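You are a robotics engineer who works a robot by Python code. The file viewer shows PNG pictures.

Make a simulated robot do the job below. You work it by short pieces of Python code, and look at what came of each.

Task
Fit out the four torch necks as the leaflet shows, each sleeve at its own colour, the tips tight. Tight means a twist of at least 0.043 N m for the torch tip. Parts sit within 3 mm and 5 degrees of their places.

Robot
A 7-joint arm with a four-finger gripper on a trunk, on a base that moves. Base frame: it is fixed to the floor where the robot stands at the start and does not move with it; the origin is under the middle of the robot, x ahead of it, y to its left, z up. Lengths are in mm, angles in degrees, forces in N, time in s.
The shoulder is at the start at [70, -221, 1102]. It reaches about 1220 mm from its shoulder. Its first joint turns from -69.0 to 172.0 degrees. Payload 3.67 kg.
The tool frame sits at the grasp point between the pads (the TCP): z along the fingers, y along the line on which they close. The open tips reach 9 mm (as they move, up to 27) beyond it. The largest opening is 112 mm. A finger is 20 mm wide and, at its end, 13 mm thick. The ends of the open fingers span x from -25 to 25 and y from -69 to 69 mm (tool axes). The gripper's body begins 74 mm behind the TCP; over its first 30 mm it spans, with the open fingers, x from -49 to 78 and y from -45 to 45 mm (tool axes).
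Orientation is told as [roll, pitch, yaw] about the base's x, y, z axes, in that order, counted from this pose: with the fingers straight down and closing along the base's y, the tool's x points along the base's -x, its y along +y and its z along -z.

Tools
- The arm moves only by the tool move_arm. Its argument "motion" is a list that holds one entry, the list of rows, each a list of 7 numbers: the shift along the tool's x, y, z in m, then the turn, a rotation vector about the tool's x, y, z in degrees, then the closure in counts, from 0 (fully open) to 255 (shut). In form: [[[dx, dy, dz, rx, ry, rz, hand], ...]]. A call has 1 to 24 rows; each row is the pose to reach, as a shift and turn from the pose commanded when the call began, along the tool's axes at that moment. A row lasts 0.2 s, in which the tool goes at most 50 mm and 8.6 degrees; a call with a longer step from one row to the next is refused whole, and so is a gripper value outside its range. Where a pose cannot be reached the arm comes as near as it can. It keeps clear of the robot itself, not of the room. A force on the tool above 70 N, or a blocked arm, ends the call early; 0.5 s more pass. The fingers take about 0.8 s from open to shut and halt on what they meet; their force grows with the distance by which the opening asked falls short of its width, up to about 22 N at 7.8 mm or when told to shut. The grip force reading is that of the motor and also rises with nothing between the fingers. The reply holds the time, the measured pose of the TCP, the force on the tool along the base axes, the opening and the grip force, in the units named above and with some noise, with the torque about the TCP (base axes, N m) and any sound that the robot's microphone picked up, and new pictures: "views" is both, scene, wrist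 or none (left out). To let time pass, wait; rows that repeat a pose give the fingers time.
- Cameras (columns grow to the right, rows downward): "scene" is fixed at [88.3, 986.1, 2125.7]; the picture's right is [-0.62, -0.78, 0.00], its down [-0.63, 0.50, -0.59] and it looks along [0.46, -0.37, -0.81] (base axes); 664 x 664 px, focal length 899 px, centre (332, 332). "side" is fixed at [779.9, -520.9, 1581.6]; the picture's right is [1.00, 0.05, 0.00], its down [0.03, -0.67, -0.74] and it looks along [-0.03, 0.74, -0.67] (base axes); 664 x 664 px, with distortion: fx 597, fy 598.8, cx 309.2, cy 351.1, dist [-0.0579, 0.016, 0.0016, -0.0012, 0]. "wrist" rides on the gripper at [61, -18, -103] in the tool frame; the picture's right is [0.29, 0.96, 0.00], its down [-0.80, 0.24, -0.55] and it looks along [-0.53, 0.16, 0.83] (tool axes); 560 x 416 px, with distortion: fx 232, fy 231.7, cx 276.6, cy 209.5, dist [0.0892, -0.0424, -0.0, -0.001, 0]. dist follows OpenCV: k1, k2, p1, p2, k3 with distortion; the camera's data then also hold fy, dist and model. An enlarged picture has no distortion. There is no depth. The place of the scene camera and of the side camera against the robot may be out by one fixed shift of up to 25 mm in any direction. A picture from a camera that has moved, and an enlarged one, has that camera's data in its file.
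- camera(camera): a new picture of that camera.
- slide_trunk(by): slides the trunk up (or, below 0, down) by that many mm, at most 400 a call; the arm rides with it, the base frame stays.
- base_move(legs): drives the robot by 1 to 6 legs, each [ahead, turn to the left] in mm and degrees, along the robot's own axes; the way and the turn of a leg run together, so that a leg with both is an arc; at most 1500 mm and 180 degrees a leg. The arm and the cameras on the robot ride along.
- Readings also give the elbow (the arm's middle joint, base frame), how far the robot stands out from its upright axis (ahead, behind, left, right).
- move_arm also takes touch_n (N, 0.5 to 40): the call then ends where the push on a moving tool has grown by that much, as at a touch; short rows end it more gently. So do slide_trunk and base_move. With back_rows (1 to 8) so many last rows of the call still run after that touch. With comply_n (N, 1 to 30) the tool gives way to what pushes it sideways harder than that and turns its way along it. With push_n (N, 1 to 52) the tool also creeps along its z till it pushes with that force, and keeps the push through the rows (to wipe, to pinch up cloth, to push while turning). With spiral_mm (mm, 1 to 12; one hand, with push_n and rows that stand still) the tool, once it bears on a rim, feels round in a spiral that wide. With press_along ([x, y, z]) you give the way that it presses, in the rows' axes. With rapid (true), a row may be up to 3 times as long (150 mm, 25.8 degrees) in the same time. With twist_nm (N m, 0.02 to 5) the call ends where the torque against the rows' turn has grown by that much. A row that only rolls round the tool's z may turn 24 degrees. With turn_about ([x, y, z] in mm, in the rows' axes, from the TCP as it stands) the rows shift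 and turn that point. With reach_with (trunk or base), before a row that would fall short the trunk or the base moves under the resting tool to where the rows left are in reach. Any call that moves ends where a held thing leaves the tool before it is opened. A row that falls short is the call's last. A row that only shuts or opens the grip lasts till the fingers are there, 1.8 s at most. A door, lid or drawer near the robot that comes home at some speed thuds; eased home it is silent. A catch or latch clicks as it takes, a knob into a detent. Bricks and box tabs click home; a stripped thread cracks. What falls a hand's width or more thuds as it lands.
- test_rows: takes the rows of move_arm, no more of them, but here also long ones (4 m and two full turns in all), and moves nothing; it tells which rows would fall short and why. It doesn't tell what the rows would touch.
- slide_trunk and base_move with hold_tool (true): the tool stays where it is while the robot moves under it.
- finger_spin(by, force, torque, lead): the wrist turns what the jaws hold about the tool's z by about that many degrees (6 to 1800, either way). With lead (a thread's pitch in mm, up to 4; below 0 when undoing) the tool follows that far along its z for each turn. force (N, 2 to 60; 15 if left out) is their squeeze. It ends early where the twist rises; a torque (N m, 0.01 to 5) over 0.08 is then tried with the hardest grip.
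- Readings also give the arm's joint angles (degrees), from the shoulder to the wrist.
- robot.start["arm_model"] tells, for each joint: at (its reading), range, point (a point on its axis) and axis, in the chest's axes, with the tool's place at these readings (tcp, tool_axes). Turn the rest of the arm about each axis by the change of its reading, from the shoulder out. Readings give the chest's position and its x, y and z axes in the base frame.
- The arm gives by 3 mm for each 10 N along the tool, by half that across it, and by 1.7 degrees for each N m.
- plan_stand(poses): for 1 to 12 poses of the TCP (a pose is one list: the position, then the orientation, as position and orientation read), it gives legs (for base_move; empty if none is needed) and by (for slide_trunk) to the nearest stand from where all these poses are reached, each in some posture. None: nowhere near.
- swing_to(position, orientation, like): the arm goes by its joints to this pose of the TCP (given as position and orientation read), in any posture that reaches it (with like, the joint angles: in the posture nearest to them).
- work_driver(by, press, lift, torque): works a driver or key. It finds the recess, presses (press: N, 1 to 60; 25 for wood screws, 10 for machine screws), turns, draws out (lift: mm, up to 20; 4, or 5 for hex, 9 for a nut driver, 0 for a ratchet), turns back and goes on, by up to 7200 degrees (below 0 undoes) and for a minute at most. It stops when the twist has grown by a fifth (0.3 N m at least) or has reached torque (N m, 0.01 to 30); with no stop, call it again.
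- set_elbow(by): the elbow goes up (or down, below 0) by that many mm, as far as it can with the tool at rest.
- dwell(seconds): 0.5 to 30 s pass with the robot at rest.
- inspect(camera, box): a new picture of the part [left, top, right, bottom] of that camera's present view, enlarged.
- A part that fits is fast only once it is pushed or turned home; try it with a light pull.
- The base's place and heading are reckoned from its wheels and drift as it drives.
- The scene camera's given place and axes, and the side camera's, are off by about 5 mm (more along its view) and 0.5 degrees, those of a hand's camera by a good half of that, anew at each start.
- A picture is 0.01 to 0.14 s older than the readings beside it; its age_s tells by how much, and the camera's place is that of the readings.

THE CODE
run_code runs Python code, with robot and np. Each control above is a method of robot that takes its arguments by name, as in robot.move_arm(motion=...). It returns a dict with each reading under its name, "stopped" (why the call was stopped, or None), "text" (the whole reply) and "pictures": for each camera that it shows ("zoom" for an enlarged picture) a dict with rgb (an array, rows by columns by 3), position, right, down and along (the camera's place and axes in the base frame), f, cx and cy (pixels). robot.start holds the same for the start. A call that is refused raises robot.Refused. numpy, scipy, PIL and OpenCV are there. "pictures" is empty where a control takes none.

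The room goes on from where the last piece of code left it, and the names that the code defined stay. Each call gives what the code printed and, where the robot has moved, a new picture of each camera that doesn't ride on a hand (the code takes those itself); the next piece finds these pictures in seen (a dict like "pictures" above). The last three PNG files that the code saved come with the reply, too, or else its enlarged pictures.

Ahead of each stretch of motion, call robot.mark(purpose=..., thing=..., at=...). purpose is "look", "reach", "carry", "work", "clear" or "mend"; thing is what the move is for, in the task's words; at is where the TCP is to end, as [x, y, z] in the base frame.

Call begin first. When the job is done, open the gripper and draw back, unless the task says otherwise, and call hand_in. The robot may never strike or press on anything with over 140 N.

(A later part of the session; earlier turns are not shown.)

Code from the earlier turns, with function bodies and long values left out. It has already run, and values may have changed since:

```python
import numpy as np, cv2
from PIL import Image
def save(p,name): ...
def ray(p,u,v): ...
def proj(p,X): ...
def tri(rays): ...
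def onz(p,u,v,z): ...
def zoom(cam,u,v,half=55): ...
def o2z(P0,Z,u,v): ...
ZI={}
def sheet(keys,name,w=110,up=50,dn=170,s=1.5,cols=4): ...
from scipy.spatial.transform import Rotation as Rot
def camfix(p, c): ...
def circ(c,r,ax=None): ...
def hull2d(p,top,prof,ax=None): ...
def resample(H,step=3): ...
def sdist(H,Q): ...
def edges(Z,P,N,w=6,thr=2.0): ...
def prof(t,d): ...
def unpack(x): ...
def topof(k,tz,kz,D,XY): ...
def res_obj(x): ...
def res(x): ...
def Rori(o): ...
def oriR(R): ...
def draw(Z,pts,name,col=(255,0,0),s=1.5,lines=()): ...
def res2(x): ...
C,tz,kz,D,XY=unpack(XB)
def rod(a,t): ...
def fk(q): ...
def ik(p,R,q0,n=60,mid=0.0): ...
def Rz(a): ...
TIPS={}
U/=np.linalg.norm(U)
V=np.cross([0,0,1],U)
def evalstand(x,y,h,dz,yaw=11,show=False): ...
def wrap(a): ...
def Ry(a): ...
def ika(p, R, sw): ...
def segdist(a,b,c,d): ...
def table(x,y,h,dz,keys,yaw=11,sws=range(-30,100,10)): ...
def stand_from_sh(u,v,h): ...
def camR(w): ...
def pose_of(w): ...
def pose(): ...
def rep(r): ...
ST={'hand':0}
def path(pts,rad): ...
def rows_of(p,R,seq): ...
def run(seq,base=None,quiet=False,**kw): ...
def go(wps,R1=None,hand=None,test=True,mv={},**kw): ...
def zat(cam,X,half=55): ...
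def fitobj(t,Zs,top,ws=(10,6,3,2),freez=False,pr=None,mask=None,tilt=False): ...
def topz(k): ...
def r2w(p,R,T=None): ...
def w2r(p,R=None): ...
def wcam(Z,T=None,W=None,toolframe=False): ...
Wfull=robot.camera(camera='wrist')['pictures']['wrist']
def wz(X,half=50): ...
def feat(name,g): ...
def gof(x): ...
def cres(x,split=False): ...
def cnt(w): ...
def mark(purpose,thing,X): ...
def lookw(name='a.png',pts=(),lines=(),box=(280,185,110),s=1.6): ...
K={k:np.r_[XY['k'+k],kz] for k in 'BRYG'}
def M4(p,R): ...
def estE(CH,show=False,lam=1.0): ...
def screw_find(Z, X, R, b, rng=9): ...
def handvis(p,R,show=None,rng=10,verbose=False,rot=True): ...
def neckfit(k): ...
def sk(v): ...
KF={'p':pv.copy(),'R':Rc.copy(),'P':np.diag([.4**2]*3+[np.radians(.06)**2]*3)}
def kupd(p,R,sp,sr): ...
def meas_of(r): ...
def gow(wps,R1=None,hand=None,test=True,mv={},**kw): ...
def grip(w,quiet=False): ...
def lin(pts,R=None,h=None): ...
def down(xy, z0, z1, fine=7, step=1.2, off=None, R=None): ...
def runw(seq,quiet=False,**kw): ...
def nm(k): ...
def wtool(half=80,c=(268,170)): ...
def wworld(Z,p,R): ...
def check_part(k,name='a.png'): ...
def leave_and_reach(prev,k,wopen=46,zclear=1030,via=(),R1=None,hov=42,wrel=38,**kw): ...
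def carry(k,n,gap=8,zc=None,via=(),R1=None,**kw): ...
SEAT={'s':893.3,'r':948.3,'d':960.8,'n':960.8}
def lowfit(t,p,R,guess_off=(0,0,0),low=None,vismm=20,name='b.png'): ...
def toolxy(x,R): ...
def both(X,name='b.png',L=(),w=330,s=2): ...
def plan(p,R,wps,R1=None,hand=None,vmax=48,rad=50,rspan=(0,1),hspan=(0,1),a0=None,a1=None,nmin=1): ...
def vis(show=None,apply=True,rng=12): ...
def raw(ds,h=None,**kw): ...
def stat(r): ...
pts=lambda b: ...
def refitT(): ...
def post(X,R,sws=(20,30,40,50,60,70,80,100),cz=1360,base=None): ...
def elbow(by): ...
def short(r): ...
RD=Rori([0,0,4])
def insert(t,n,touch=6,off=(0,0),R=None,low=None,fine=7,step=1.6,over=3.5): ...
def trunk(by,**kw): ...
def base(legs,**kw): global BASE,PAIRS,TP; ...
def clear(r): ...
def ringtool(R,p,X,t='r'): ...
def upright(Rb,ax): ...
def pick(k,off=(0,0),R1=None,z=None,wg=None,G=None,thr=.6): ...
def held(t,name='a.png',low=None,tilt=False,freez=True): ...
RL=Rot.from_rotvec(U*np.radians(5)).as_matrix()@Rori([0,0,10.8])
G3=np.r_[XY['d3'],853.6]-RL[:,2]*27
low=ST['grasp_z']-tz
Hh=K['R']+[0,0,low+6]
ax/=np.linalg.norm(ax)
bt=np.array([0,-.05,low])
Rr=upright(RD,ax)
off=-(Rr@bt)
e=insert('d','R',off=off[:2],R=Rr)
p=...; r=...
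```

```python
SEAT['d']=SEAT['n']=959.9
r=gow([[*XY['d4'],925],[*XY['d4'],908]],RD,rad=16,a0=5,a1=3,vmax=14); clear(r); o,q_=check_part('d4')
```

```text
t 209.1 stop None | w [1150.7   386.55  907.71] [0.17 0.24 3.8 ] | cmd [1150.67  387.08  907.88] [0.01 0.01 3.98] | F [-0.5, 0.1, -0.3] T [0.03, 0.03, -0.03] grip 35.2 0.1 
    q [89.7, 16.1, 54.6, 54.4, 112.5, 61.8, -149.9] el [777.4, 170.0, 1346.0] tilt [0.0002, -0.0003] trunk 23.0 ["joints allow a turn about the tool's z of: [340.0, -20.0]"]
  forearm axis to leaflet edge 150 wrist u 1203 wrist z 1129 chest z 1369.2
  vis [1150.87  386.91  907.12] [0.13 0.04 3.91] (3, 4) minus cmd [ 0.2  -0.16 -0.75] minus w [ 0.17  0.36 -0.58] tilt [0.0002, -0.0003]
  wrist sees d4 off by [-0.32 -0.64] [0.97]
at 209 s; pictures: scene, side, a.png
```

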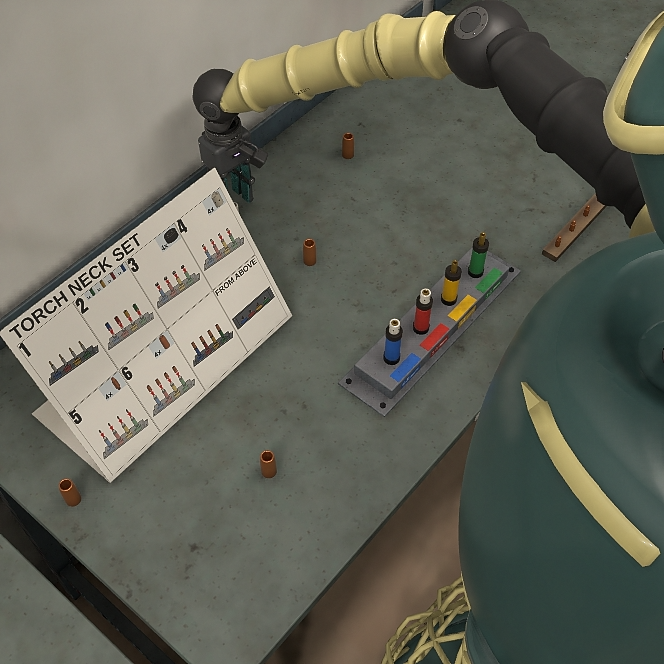

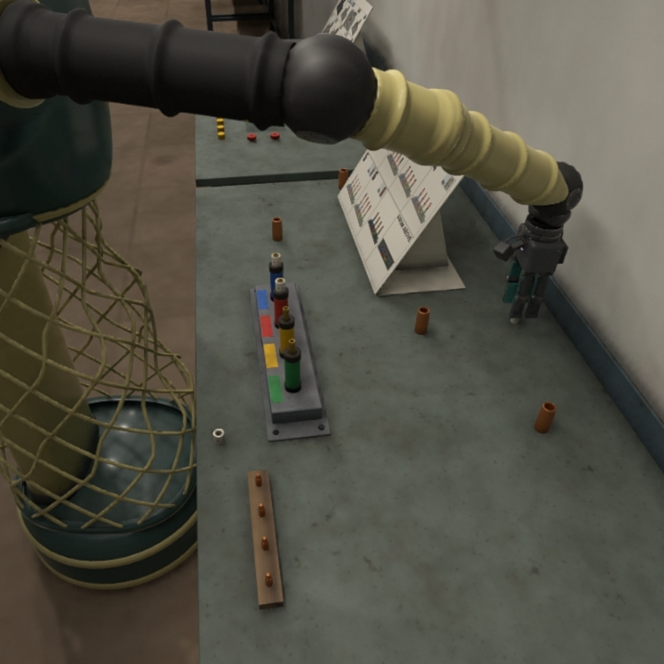

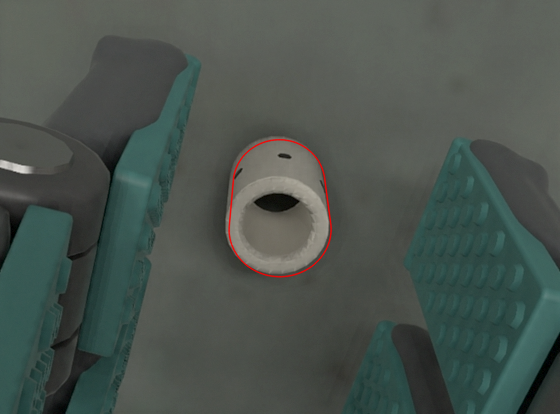

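```python
pick('d4',off=(0,-.6))
low=ST['grasp_z']-tz; Hh=K['Y']+[0,0,low+5]
mark('carry','white diffuser',np.r_[K['Y'][:2],SEAT['d']+low])
gow([[*XY['d4'],940],[900,270,1052],[*Hh[:2],1052],Hh],RD,rad=[45,90,24],vmax=36,a0=6)
p,R,n=vis(); x=held('d','b.png',freez=False)
if min(n)>=2 and np.linalg.norm(p[:2]+toolxy(x,R)-K['Y'][:2])<1.6 and np.abs(x[:2]).max()<.9:
    e=insert('d','Y',off=-toolxy(x,R)*.6)
    if abs(e)<1.5:
        leave_and_reach('white diffuser','d1',zclear=1015,hov=42,wopen=36,wrel=30,vmax=36); check_part('d1')
```

```text
vis [1150.62  387.07  879.97] [-0.   -0.07  3.97] (2, 4) minus cmd [-0.08  0.18  0.03] minus w [-0.23 -0.51  0.24] tilt [0.0003, -0.0003]
  part in tool [ 0.93 -0.29 15.54] [0.94]
  centring by [-0.91 -0.35  0.  ]
t 211.1 stop None | w [1149.11  386.81  880.42] [-0.02  0.03  3.98] | cmd [1149.67  386.58  880.02] [0. 0. 4.] | F [-0.2, 0.1, -0.1] T [-0.02, 0.02, -0.02] grip 12.8 15.8 
    q [87.6, 15.5, 54.5, 52.8, 111.8, 60.6, -150.3] el [777.6, 176.3, 1327.2] tilt [0.0003, -0.0003] trunk 23.0 ["joints allow a turn about the tool's z of: [340.0, -20.0]"]
t 216.0 stop None | w [ 720.63  234.86 1019.66] [-0.05  0.02  3.92] | cmd [ 720.55  234.71 1019.32] [-0.    0.01  4.  ] | F [1.3, -1.1, -0.1] T [-0.01, 0.0, 0.02] grip 12.8 15.7 
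    q [122.1, 55.3, 33.5, 132.3, 83.9, 56.9, -112.7] el [559.0, -135.8, 1510.0] tilt [0.0002, -0.0005] trunk 23.0 ["joints allow a turn about the tool's z of: [280.0, -60.0]"]
  vis [ 720.73  234.62 1019.22] [0.09 0.02 3.82] (4, 4) minus cmd [ 0.18 -0.1  -0.1 ] minus w [ 0.11 -0.25 -0.44] tilt [0.0002, -0.0005]
  held: x,y (yaw 0), lower end [-0.61  0.03] 31.463312524020672 expected 31.463282698017906 tilt% [-0.  0.] [0.39]
t 219.3 stop stopped in row 12: the force on the tool changed by as much  | w [720.79 234.03 991.91] [-0.05 -0.    3.92] | cmd [720.86 234.59 991.91] [0. 0. 4.] | F [0.4, 0.6, 1.3] T [-0.02, -0.03, -0.02] grip 12.8 15.3 
    q [119.2, 54.1, 32.7, 131.2, 80.9, 54.6, -111.1] el [573.8, -127.2, 1501.2] tilt [0.0001, -0.0005] trunk 24.0 ["joints allow a turn about the tool's z of: [280.0, -60.0]"]
  vis [720.61 234.23 991.69] [ 0.08 -0.04  3.84] (4, 4) minus cmd [-0.26 -0.36 -0.22] minus w [-0.18  0.2  -0.22] tilt [0.0001, -0.0005]
  seat error 0.33
t 223.7 stop None | w [627.39  68.05 910.99] [-0.   -0.29  4.12] | cmd [626.81  67.92 910.98] [-0.   -0.01  4.01] | F [-0.4, -0.4, 0.0] T [-0.02, -0.02, 0.04] grip 36.2 0.0 
    q [133.1, 83.9, 10.2, 131.8, 66.3, 60.2, -131.5] el [349.0, -238.1, 1387.8] tilt [0.0002, -0.0006] trunk 24.0 ["joints allow a turn about the tool's z of: [300.0, -230.0]"]
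  vis [626.25  67.09 911.22] [ 0.01 -0.19  4.2 ] (4, 4) minus cmd [-0.56 -0.84  0.24] minus w [-1.14 -0.96  0.23] tilt [0.0002, -0.0006]
  wrist sees d1 off by [-0.46 -0.12] [0.94]
at 224 s; pictures: scene, side, b.png, a.png
```

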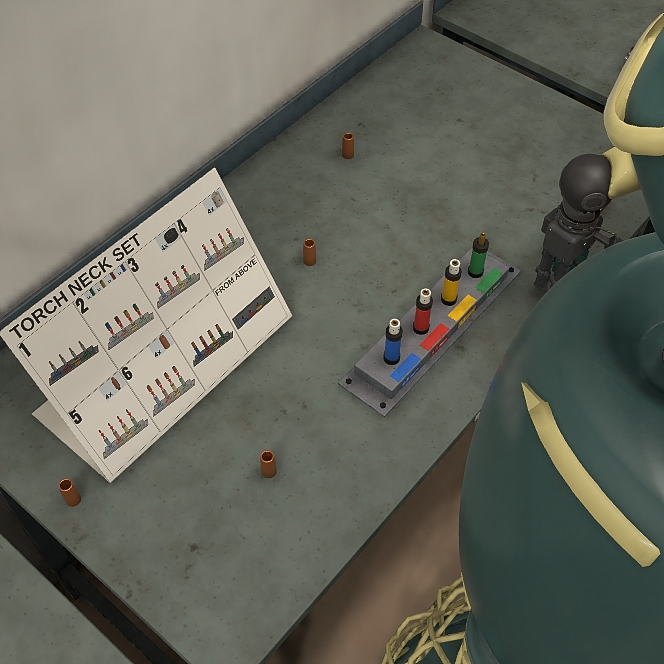

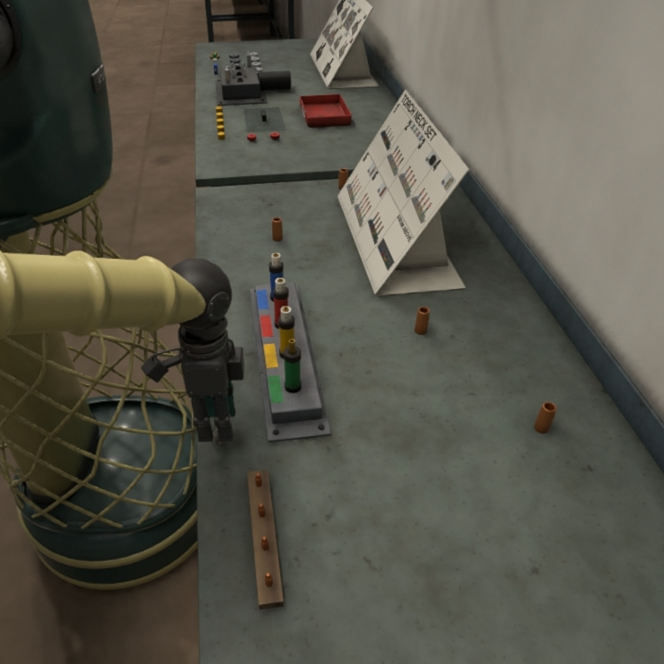

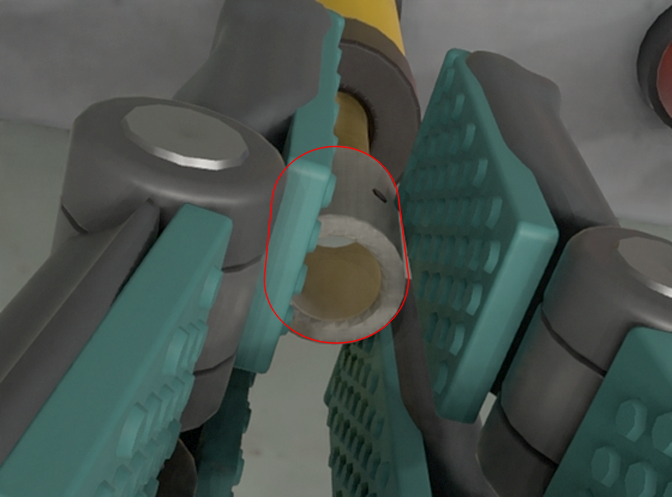

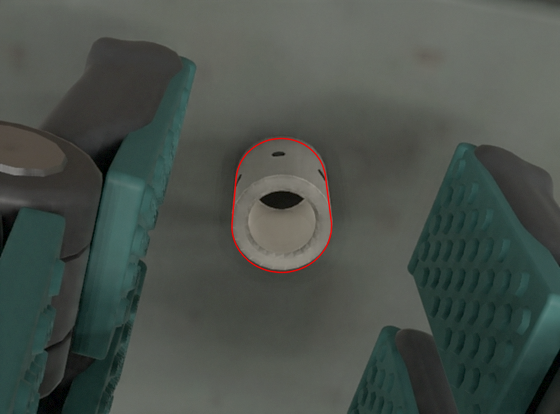

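```python
pick('d1'); carry('d1','G',gap=5,vmax=36,rad=[70,24])
p,R,n=vis(); x=held('d','b.png',freez=False)
if min(n)>=2 and np.linalg.norm(p[:2]+toolxy(x,R)-K['G'][:2])<1.6 and np.abs(x[:2]).max()<.9:
    e=insert('d','G',off=-toolxy(x,R)*.6)
# tip model overlay on the start pictures
def hexpts(c,yaw,rc=4.62): return np.array([c+rc*np.array([np.cos(a),np.sin(a),0]) for a in np.radians(yaw+np.arange(6)*60)])
ims=[]
for cam in('scene','side'):
    row=[]
    for k in('t1','t2','t3','t4'):
        Z=camfix(ZI[k,cam][0],C[cam]); X=TIPS[k]
        im=draw(Z,[],None,s=4,lines=[proj(Z,circ(X,2.2)),proj(Z,hexpts(X-[0,0,8],10.8)),proj(Z,hexpts(X-[0,0,24],10.8))])
        u=(proj(Z,X-[0,0,12])*4).astype(int); row.append(np.pad(im,((300,300),(300,300),(0,0)))[u[1]+300-220:u[1]+300+220,u[0]+300-150:u[0]+300+150])
    ims.append(np.hstack(row))
Image.fromarray(np.vstack(ims)).save('a.png')
save(robot.inspect(camera='scene',box=[95,372,128,405])['pictures']['zoom'],'c.png')
```

```text
vis [626.3   68.43 880.05] [-0.01 -0.05  4.2 ] (4, 4) minus cmd [-0.17  0.35  0.  ] minus w [ 0.38 -0.45 -0.19] tilt [0.0, -0.0008]
  part in tool [ 0.73 -0.68 14.89] [0.95]
  centring by [-0.68 -0.73  0.  ]
t 226.5 stop None | w [625.54  67.9  880.06] [ 0.06 -0.14  4.09] | cmd [625.76  67.44 880.05] [ 0.   -0.01  4.  ] | F [-0.6, -0.2, 0.0] T [0.02, 0.0, -0.03] grip 13.6 17.3 
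    q [125.1, 78.0, 11.9, 129.7, 64.2, 52.9, -127.1] el [393.2, -225.5, 1406.6] tilt [0.0002, -0.0007] trunk 24.0 ["joints allow a turn about the tool's z of: [300.0, -230.0]"]
t 229.7 stop None | w [ 735.25  156.95 1018.39] [ 0.07 -0.1   4.13] | cmd [ 735.24  156.45 1018.98] [-0. -0.  4.] | F [-0.1, 0.6, 0.0] T [-0.01, 0.01, -0.02] grip 12.2 16.3 
    q [124.5, 65.7, 31.8, 128.7, 84.2, 61.3, -125.2] el [484.5, -183.1, 1473.7] tilt [0.0002, -0.0006] trunk 24.0 ["joints allow a turn about the tool's z of: [290.0, -40.0]"]
  vis [ 734.98  156.12 1019.02] [ 0.1  -0.13  3.97] (4, 4) minus cmd [-0.26 -0.33  0.05] minus w [-0.27 -0.83  0.63] tilt [0.0002, -0.0006]
  held: x,y (yaw 0), lower end [-0.28 -0.09] 31.547700188487987 expected 31.54785317568428 tilt% [ 0. -0.] [0.5]
t 233.0 stop stopped in row 12: the force on the tool changed by as much  | w [736.01 156.23 990.91] [ 0.01 -0.14  4.08] | cmd [735.4  156.38 990.91] [0. 0. 4.] | F [-0.1, -2.4, 1.5] T [0.0, 0.0, 0.03] grip 12.2 15.6 
    q [121.5, 64.3, 31.1, 127.7, 81.9, 58.5, -123.9] el [497.5, -178.3, 1468.9] tilt [0.0, -0.0006] trunk 22.0 ["joints allow a turn about the tool's z of: [290.0, -50.0]"]
  vis [735.32 156.12 991.58] [ 0.09 -0.12  3.94] (4, 4) minus cmd [-0.08 -0.26  0.66] minus w [-0.7  -0.11  0.66] tilt [0.0, -0.0006]
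  seat error 0.13
at 233 s; pictures: scene, side, b.png, a.png, c.png
```

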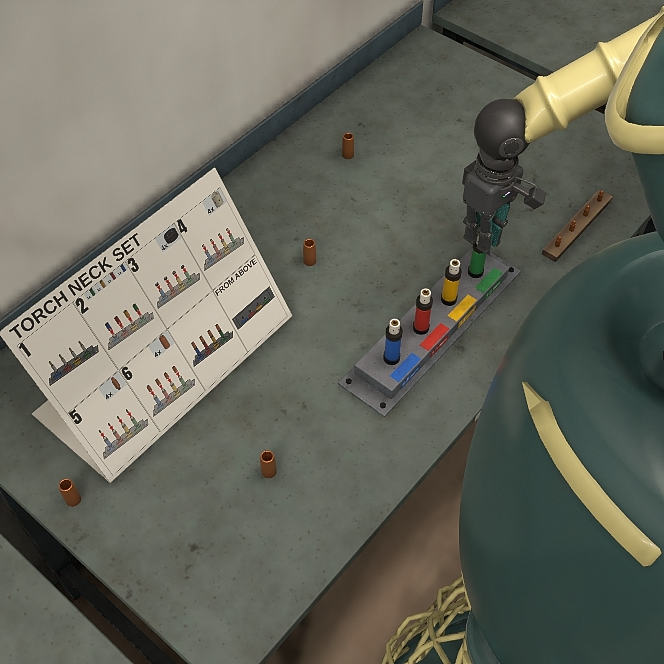

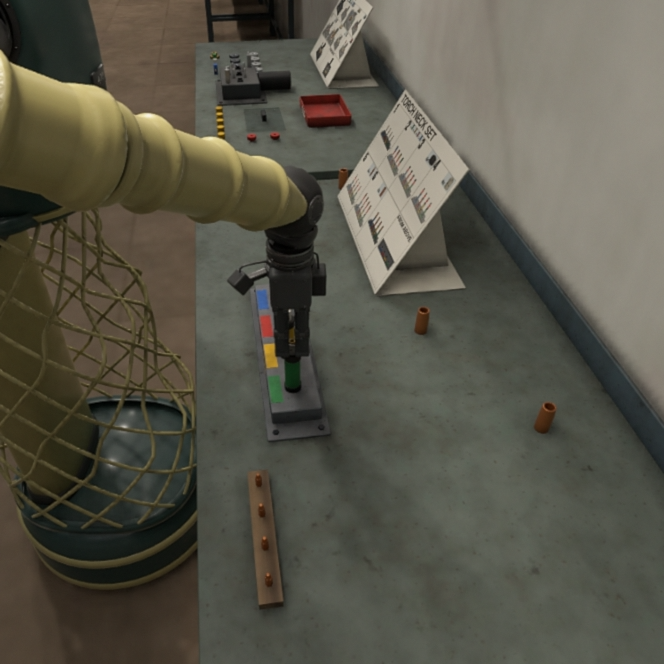

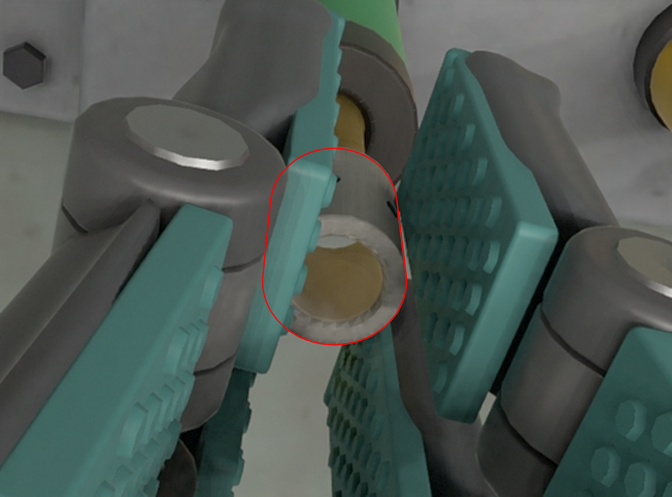

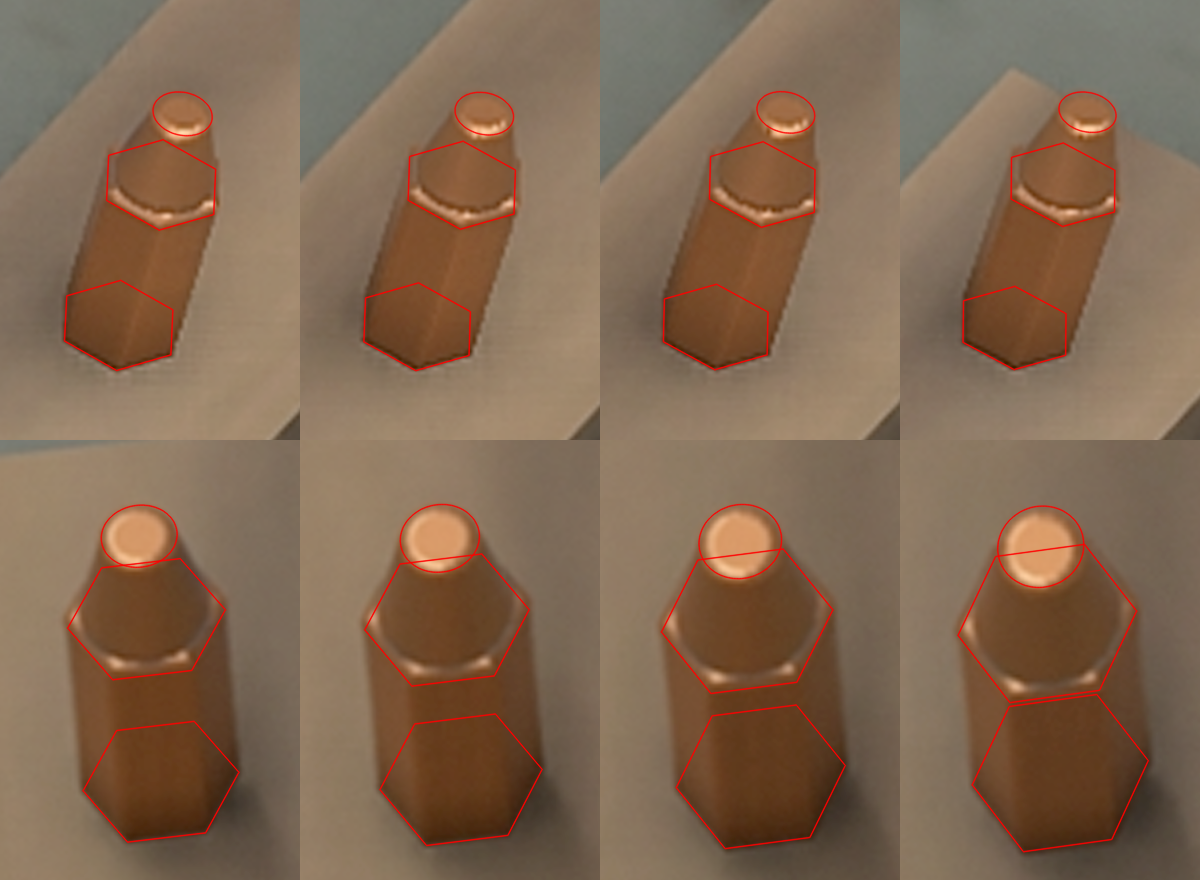

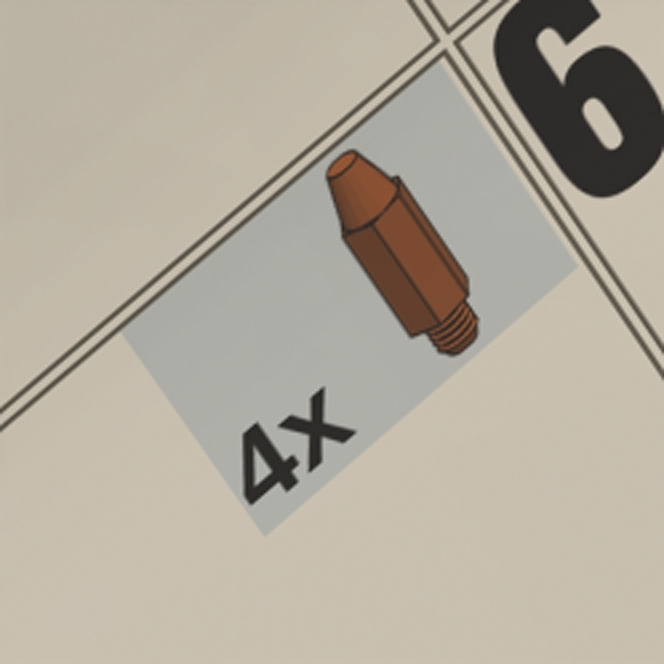

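```python
mark('clear','white diffuser',np.r_[K['G'][:2],1030]); grip(26,quiet=True)
gow([np.r_[KF['p'][:2],1030]],RD,a0=8,a1=8)
XO=12.; RT=Rori([0,0,10.8-60]); ZT=892.5
def tcp_for(xy,R,z,xo=None): return np.r_[np.array(xy[:2])-(R[:,0]*(XO if xo is None else xo))[:2],z]
mark('reach','torch tip',tcp_for(TIPS['t4'],RT,ZT))
base([[0,-10]]); p,R,n=vis(rng=22)
if min(n)>=2: KF['p']=p.copy()
post(tcp_for(TIPS['t4'],RT,ZT),RT,sws=(40,50,60,70),cz=1368)
for k in 'GB': post(np.r_[K[k][:2],1018],Rori([0,0,40]),sws=(40,50,60,70),cz=1368)
```

```text
t 234.9 stop None | w [ 736.52  156.06 1030.09] [ 0.03 -0.1   4.12] | cmd [ 735.66  156.32 1030.03] [ 0. -0.  4.] | F [-0.5, 0.1, -0.1] T [0.0, 0.0, 0.01] grip 25.9 0.0 
    q [126.2, 65.8, 31.4, 129.0, 85.5, 62.0, -125.7] el [483.8, -186.3, 1480.0] tilt [0.0003, -0.0006] trunk 22.0 ["joints allow a turn about the tool's z of: [290.0, -40.0]"]
t 236.1 stop None | w [ 668.96   67.77 1029.12] [ 0.01 -0.13 -5.93] | cmd [ 668.96   67.77 1030.03] [ 0.   -0.   -5.93] | F [-0.6, 0.0, 0.2] T [-0.03, 0.04, -0.03] grip 25.9 0.0 
    q [126.2, 65.7, 31.4, 129.0, 85.4, 61.9, -125.7] el [356.7, -224.1, 1480.4] tilt [0.0009, 0.0003] trunk 22.0 []
[195.2, 495.8, -8.6] [194.2, 495.2, np.float64(-8.841562934033306)]
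  vis [ 668.5    67.18 1030.12] [ 0.08 -0.08 -5.84] (4, 4) minus cmd [-0.46 -0.59  0.09] minus w [-0.46 -0.59  1.  ] tilt [0.0009, 0.0003]
  sw 40 [ 120.   57.   12.   97.  106.   39. -119.] margin 47 elbow chest [ 335. -656.  114.] wrist [ 636. -580. -254.] leaflet 720
  sw 50 [ 116.   64.   23.   97.   98.   46. -117.] margin 47 elbow chest [ 299. -684.   74.] wrist [ 636. -580. -254.] leaflet 720
  sw 60 [ 106.   71.   39.   97.   91.   54. -116.] margin 47 elbow chest [ 265. -704.   27.] wrist [ 636. -580. -254.] leaflet 720
  sw 70 [  87.   75.   65.   97.   85.   62. -116.] margin 47 elbow chest [ 235. -715.  -25.] wrist [ 636. -580. -254.] leaflet 720
  sw 40 [ 129.   36.   21.  124.   98.   39. -163.] margin 20 elbow chest [ 427. -515.  241.] wrist [ 587. -252. -128.] leaflet 456
  sw 50 [ 124.   43.   30.  124.   93.   48. -162.] margin 20 elbow chest [ 411. -566.  191.] wrist [ 587. -252. -128.] leaflet 456
  sw 60 [ 117.   50.   40.  124.   89.   57. -162.] margin 20 elbow chest [ 394. -608.  132.] wrist [ 587. -252. -128.] leaflet 456
  sw 70 [ 106.   56.   54.  124.   85.   66. -163.] margin 20 elbow chest [ 376. -638.   67.] wrist [ 587. -252. -128.] leaflet 456
  sw 40 [ 122.   14.   38.  129.   92.   38. -130.] margin 15 elbow chest [ 517. -327.  247.] wrist [ 506.  -26. -128.] leaflet 373
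  sw 50 [ 116.   21.   44.  129.   89.   48. -130.] margin 15 elbow chest [ 526. -382.  195.] wrist [ 506.  -26. -128.] leaflet 373
  sw 60 [ 109.   27.   52.  129.   85.   57. -130.] margin 15 elbow chest [ 529. -428.  135.] wrist [ 506.  -26. -128.] leaflet 373
  sw 70 [ 101.   31.   61.  129.   82.   66. -132.] margin 15 elbow chest [ 526. -464.   69.] wrist [ 506.  -26. -128.] leaflet 373
at 236 s; pictures: scene, side, 505_zoom.png, 506_zoom.png
```

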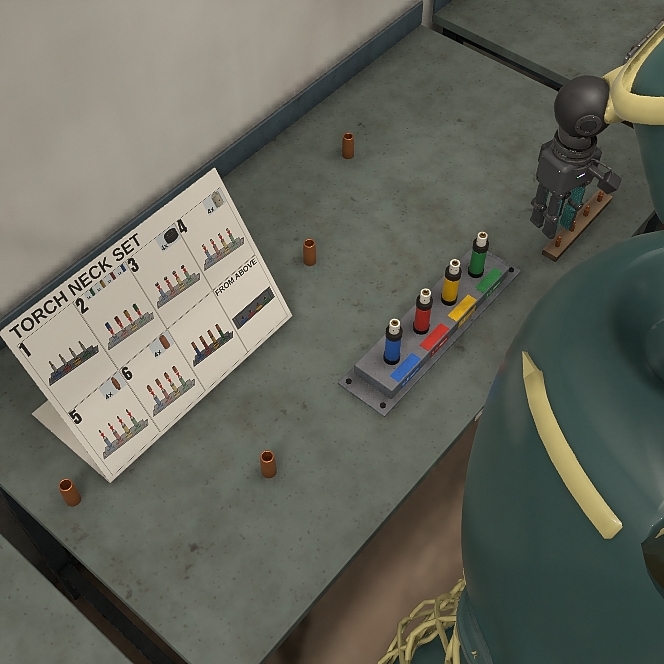

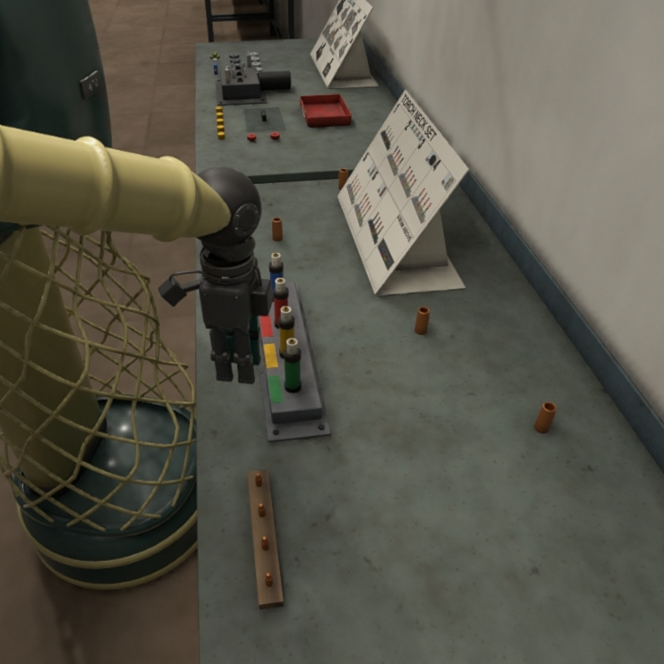

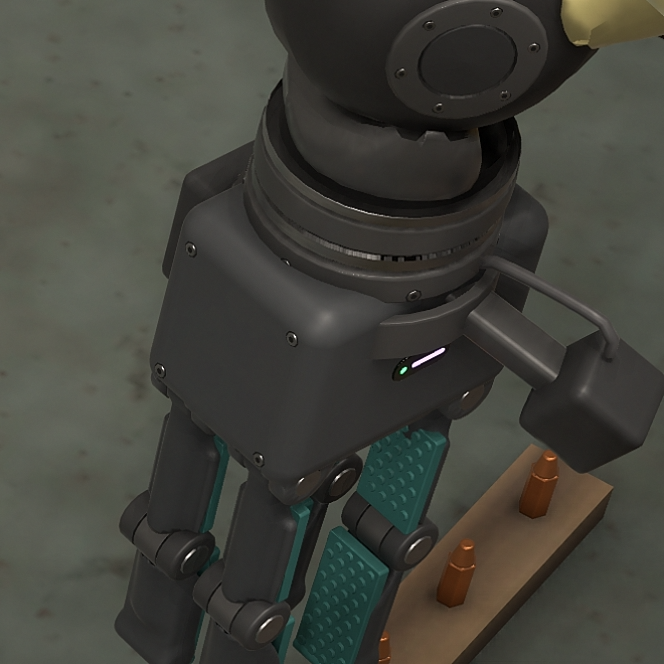

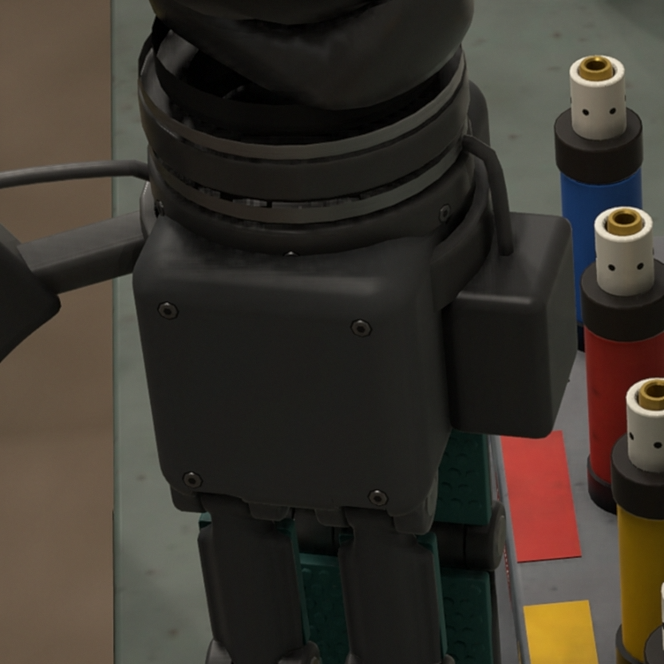

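```python
def hull2d(p,top,prof,ax=None):
    a=np.array([0,0,1.]) if ax is None else ax; out=[]
    for e in prof:
        c=top-a*e[1]
        if len(e)==3:
            P=hexpts(np.zeros(3),e[2],e[0]); out.append(proj(p,c+P-np.outer(P@a,a)))
        else: out.append(proj(p,circ(c,e[0],ax)))
    P=np.vstack(out); i=cv2.convexHull(P.astype(np.float32),returnPoints=False)[:,0]
    return P[i]
def tipprof(yaw=10.8): return [(2.1,0),(2.3,.3),(4.58,7.8,yaw),(4.58,24,yaw)]
# refine the tips' places in the start pictures
for k in('t1','t2','t3','t4'):
    Zs=[camfix(ZI[k,c][0],C[c]) for c in('scene','side')]; x,info,_,_=fitobj('t',Zs,TIPS[k],ws=(3,2),freez=True,pr=tipprof()); print(k,x[:3]-TIPS[k],info)
def tip_seen(X,yaw=10.8,name='a.png',p=None,R=None,freez=False,ws=(12,8,4,2)):
    p=KF['p'] if p is None else p; R=KF['R'] if R is None else R
    u=proj(wcam(Wfull,toolframe=True),R.T@(X-[0,0,12]-p)); Q=wworld(wtool(50,u),p,R); x,info,_,H=fitobj('t',[Q],X,ws=ws,pr=tipprof(yaw),freez=freez)
    draw(Q,[],name,s=1.3,lines=H); c=R.T@(x[:3]-p); print('  tip off by',x[:3]-X,'in tool',c,info); return x[:3],c,info[0]
G=tcp_for(TIPS['t4'],RT,ZT)
r=gow([np.r_[G[:2],1000],np.r_[G[:2],922]],RT,hand=cnt(26),rad=60,vmax=32,rspan=(0,.75))
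p,R,n=vis(apply=False); tip_seen(TIPS['t4'])
```

```text
t1 [-0.   -0.08 -0.3 ] [0.83, 0.86]
t2 [ 0.01 -0.06 -0.24] [0.81, 0.82]
t3 [ 0.05 -0.13 -0.37] [0.84, 0.82]
t4 [ 0.08 -0.2  -0.34] [0.86, 0.78]
t 239.9 stop None | w [ 732.68 -176.86  923.44] [  0.22   0.   -49.15] | cmd [ 733.   -176.34  922.62] [  0.01  -0.04 -49.23] | F [-0.7, 0.1, -0.4] T [0.04, 0.01, -0.01] grip 25.9 0.0 
    q [116.8, 68.9, 28.7, 98.6, 95.2, 53.1, -116.7] el [348.0, -236.6, 1430.0] tilt [0.0001, -0.0009] trunk 22.0 ["joints allow a turn about the tool's z of: [290.0, -50.0]"]
  vis [ 732.84 -176.6   923.03] [  0.01  -0.04 -49.23] (0, 0) minus cmd [-0.16 -0.26  0.41] minus w [ 0.16  0.26 -0.41] tilt [0.0001, -0.0009]
  tip off by [-0.84  0.16  0.  ] in tool [12.86  0.08 35.71] [0.58]
at 240 s; pictures: scene, side, a.png
```

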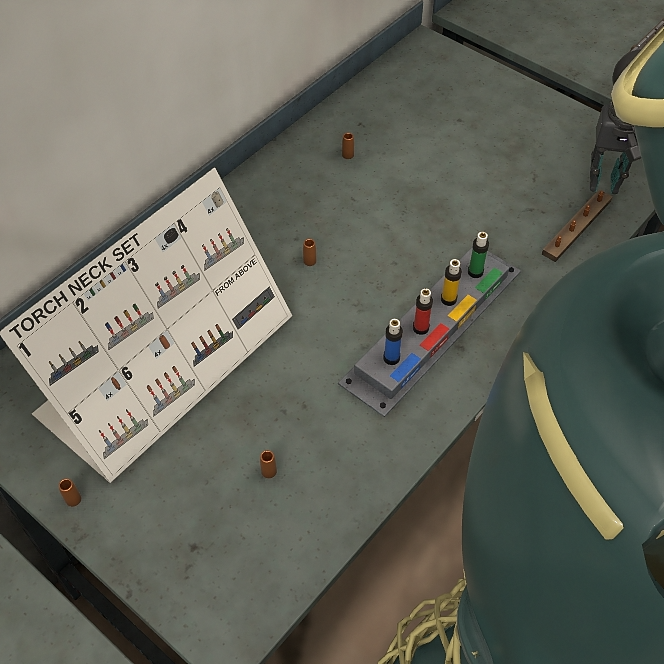

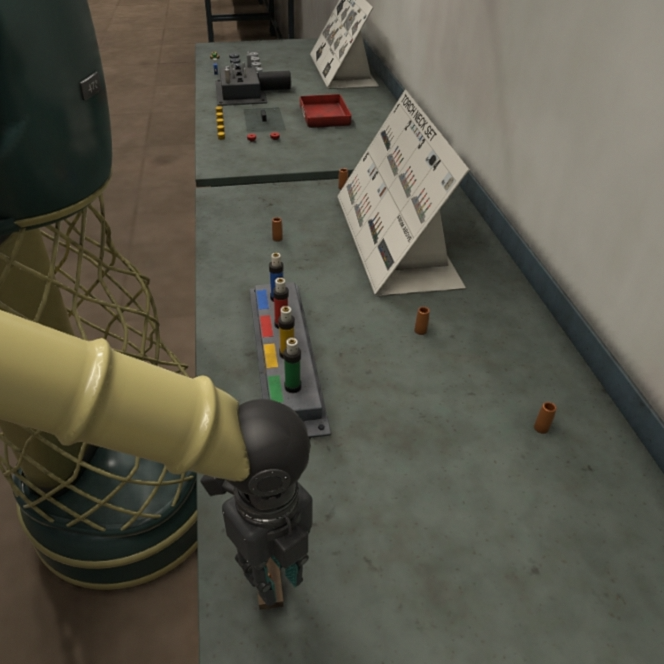

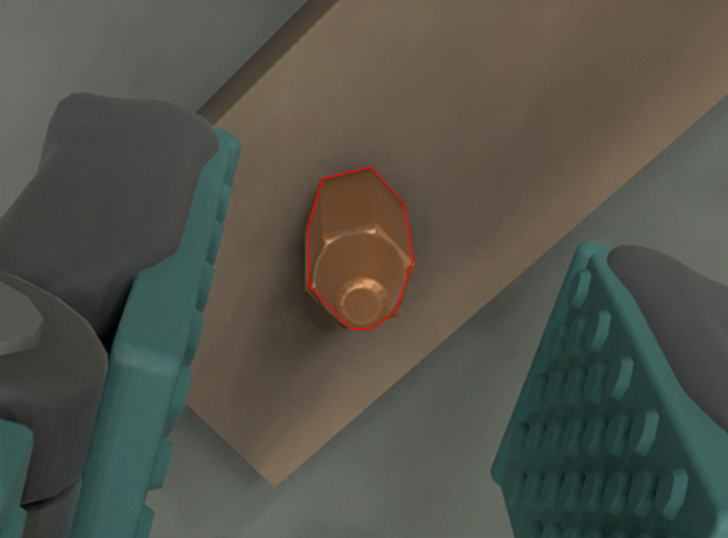

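```python
def tipprof(yaw=10.8): return [(2.0,0),(2.25,.3),(4.6,7.0,yaw),(4.6,23.8,yaw)]
for k in TIPS: TIPS[k][2]=886.6
X,c,q_=tip_seen(TIPS['t4']); o=X-TIPS['t4']
G=tcp_for(TIPS['t4']+o*.7,RT,ZT)
r=gow([G+[0,0,14],G],RT,hand=cnt(22),a0=8,a1=3,rad=6,hspan=(.3,1))
X,c,q_=tip_seen(TIPS['t4']+o*.7); X2,c2,q_=tip_seen(X,freez=True,name='b.png',ws=(4,2))
both(TIPS['t4']+[0,0,-5],'c.png')
```

```text
tip off by [-0.81  0.12  0.  ] in tool [12.82  0.07 36.01] [0.54]
t 241.3 stop None | w [ 732.42 -174.86  892.59] [  0.14   0.12 -49.16] | cmd [ 732.68 -175.4   892.48] [  0.02   0.02 -49.19] | F [-0.5, -0.4, -0.4] T [0.02, 0.0, 0.01] grip 22.9 0.1 
    q [113.0, 67.2, 28.8, 97.1, 95.6, 49.6, -116.5] el [367.5, -233.3, 1421.5] tilt [0.0001, -0.0009] trunk 22.0 ["joints allow a turn about the tool's z of: [290.0, -50.0]"]
  tip off by [-0.12 -0.48  0.  ] in tool [11.4  -0.53  5.88] [0.47]
  tip off by [-0.09  0.    0.24] in tool [11.46 -0.6   5.64] [0.46]
at 241 s; pictures: scene, side, a.png, b.png, c.png
```

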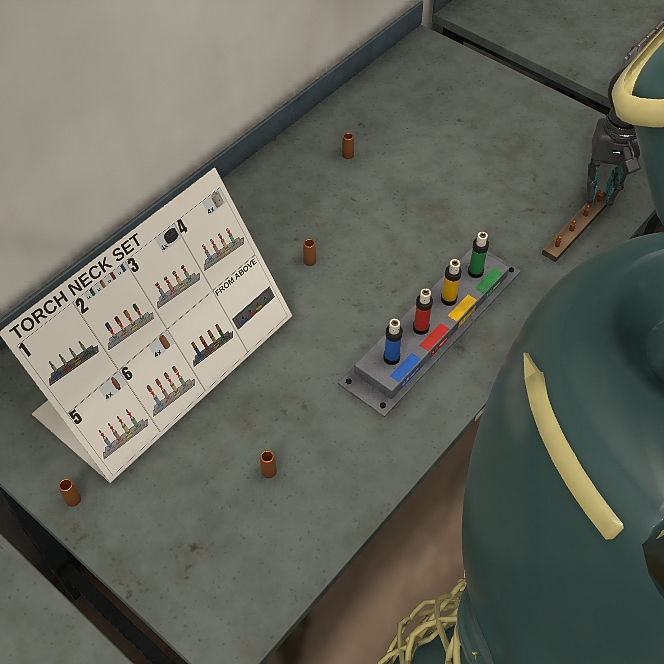

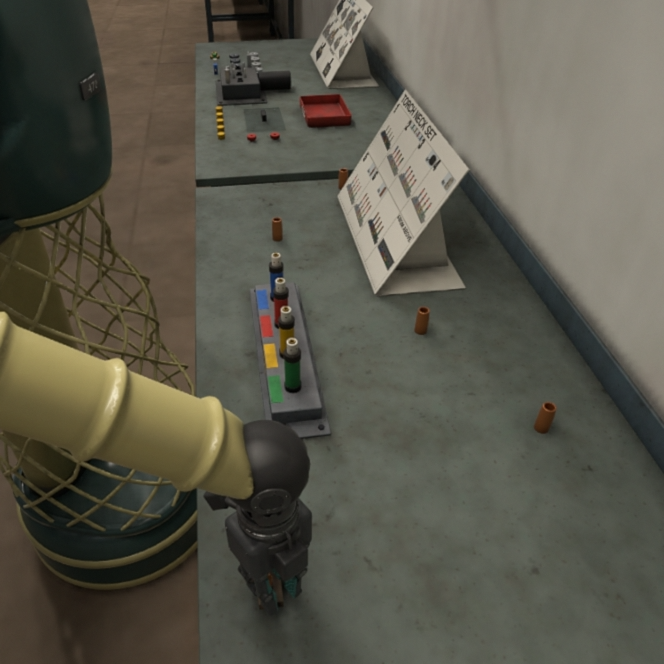

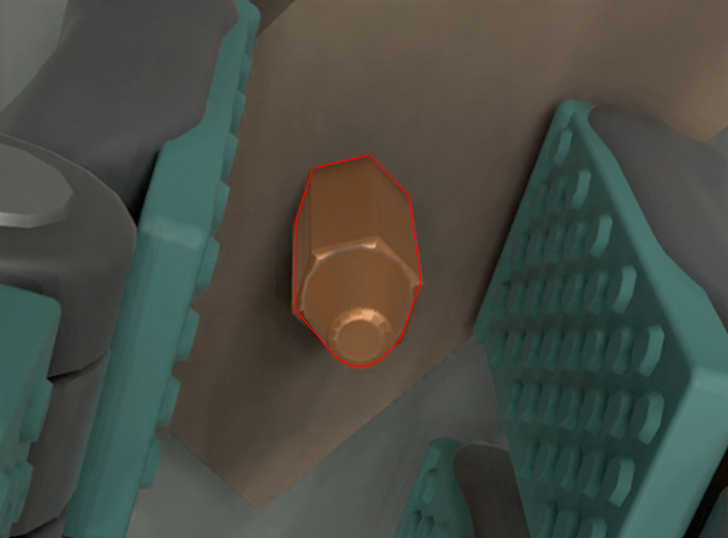

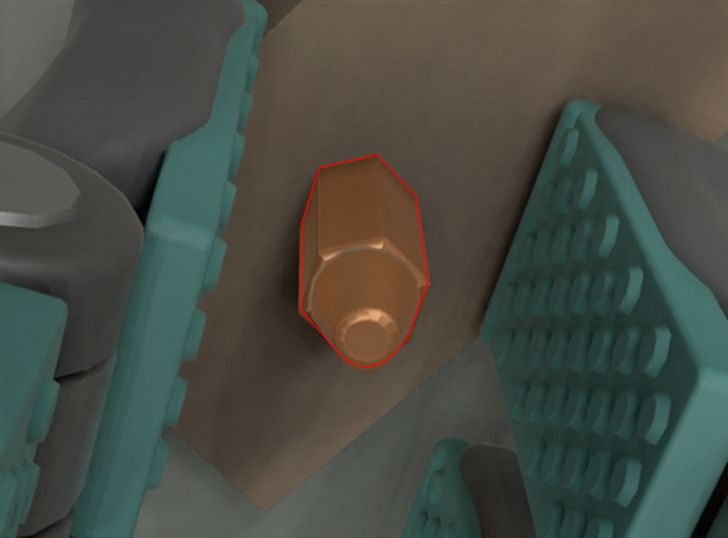

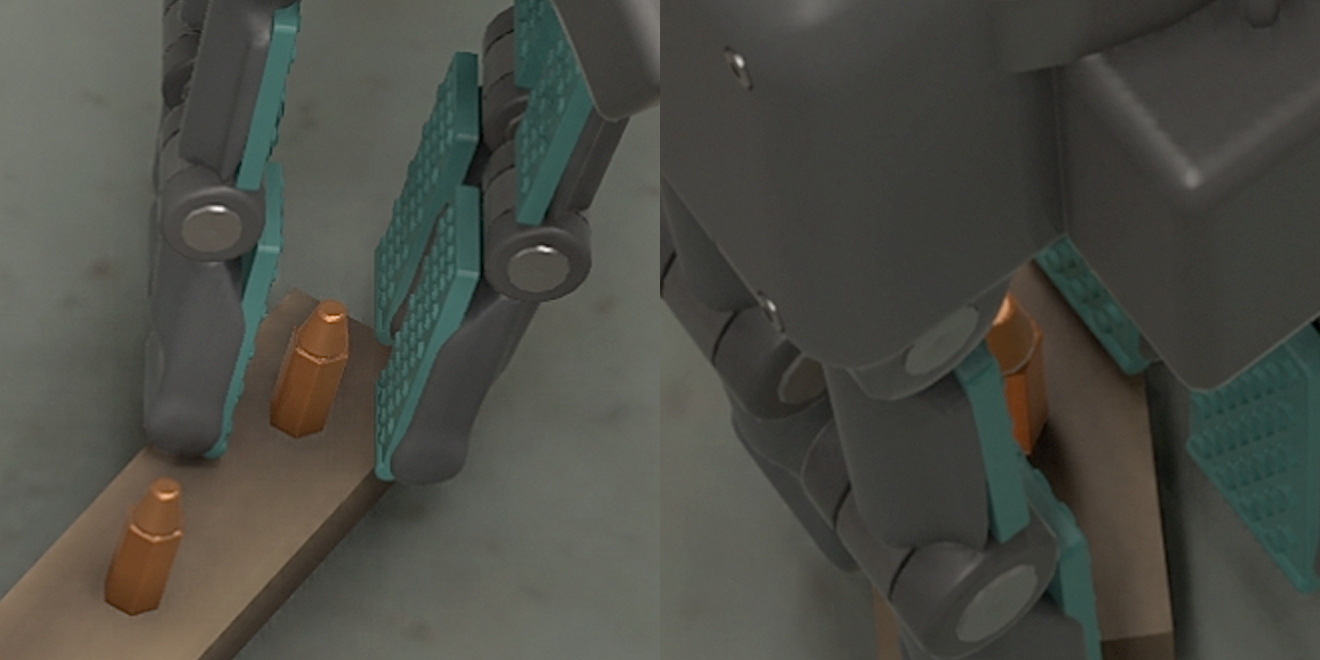

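```python
q=KF['p']+KF['R']@np.array([0,c[1],0]); r=runw([(q,KF['R'],cnt(14)),(q,KF['R'],255)])
mark('carry','torch tip',tcp_for(K['G'],Rori([0,0,35]),1018))
r=gow([q+[0,0,30]],RT,a0=3,a1=6)
Xt=KF['p']+KF['R']@np.array([11.4,0,5.7])
Za=zat('scene',Xt-[0,0,15]); Zb=zat('side',Xt-[0,0,15])
def crop(Z,X,s=4,w=250,h=300,lines=(),pts=()):
    im=draw(Z,list(pts),None,s=s,lines=lines); u=(proj(Z,X)*s).astype(int); return np.pad(im,((500,500),(500,500),(0,0)))[u[1]+500-h:u[1]+500+h,u[0]+500-w:u[0]+500+w]
Image.fromarray(np.hstack([crop(Z,Xt-[0,0,17]) for Z in(Za,Zb)])).save('a.png')
draw(wtool(50,proj(wcam(Wfull,toolframe=True),[11.4,0,20])),[],'b.png',s=1.3)
```

```text
t 242.2 stop None | w [ 732.59 -176.08  892.63] [  0.23   0.25 -49.2 ] | cmd [ 732.3  -175.73  892.37] [  0.04   0.05 -49.19] | F [0.2, -0.5, 3.0] T [0.06, 0.02, 0.0] grip 9.9 21.4 
    q [113.0, 67.3, 28.9, 97.0, 95.8, 49.7, -116.8] el [366.1, -236.1, 1424.4] tilt [0.0001, -0.0007] trunk 22.0 ["joints allow a turn about the tool's z of: [290.0, -50.0]"]
t 243.6 stop None | w [ 732.72 -174.73  922.71] [  0.24   0.27 -49.1 ] | cmd [ 732.42 -175.47  922.49] [  0.02   0.03 -49.18] | F [0.4, 0.1, 0.3] T [-0.01, 0.03, -0.02] grip 9.9 21.8 
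    q [116.9, 68.9, 28.6, 98.7, 95.4, 53.1, -116.7] el [346.1, -237.0, 1430.0] tilt [0.0002, -0.0008] trunk 22.0 ["joints allow a turn about the tool's z of: [290.0, -50.0]"]
at 244 s; pictures: scene, side, a.png, b.png
```

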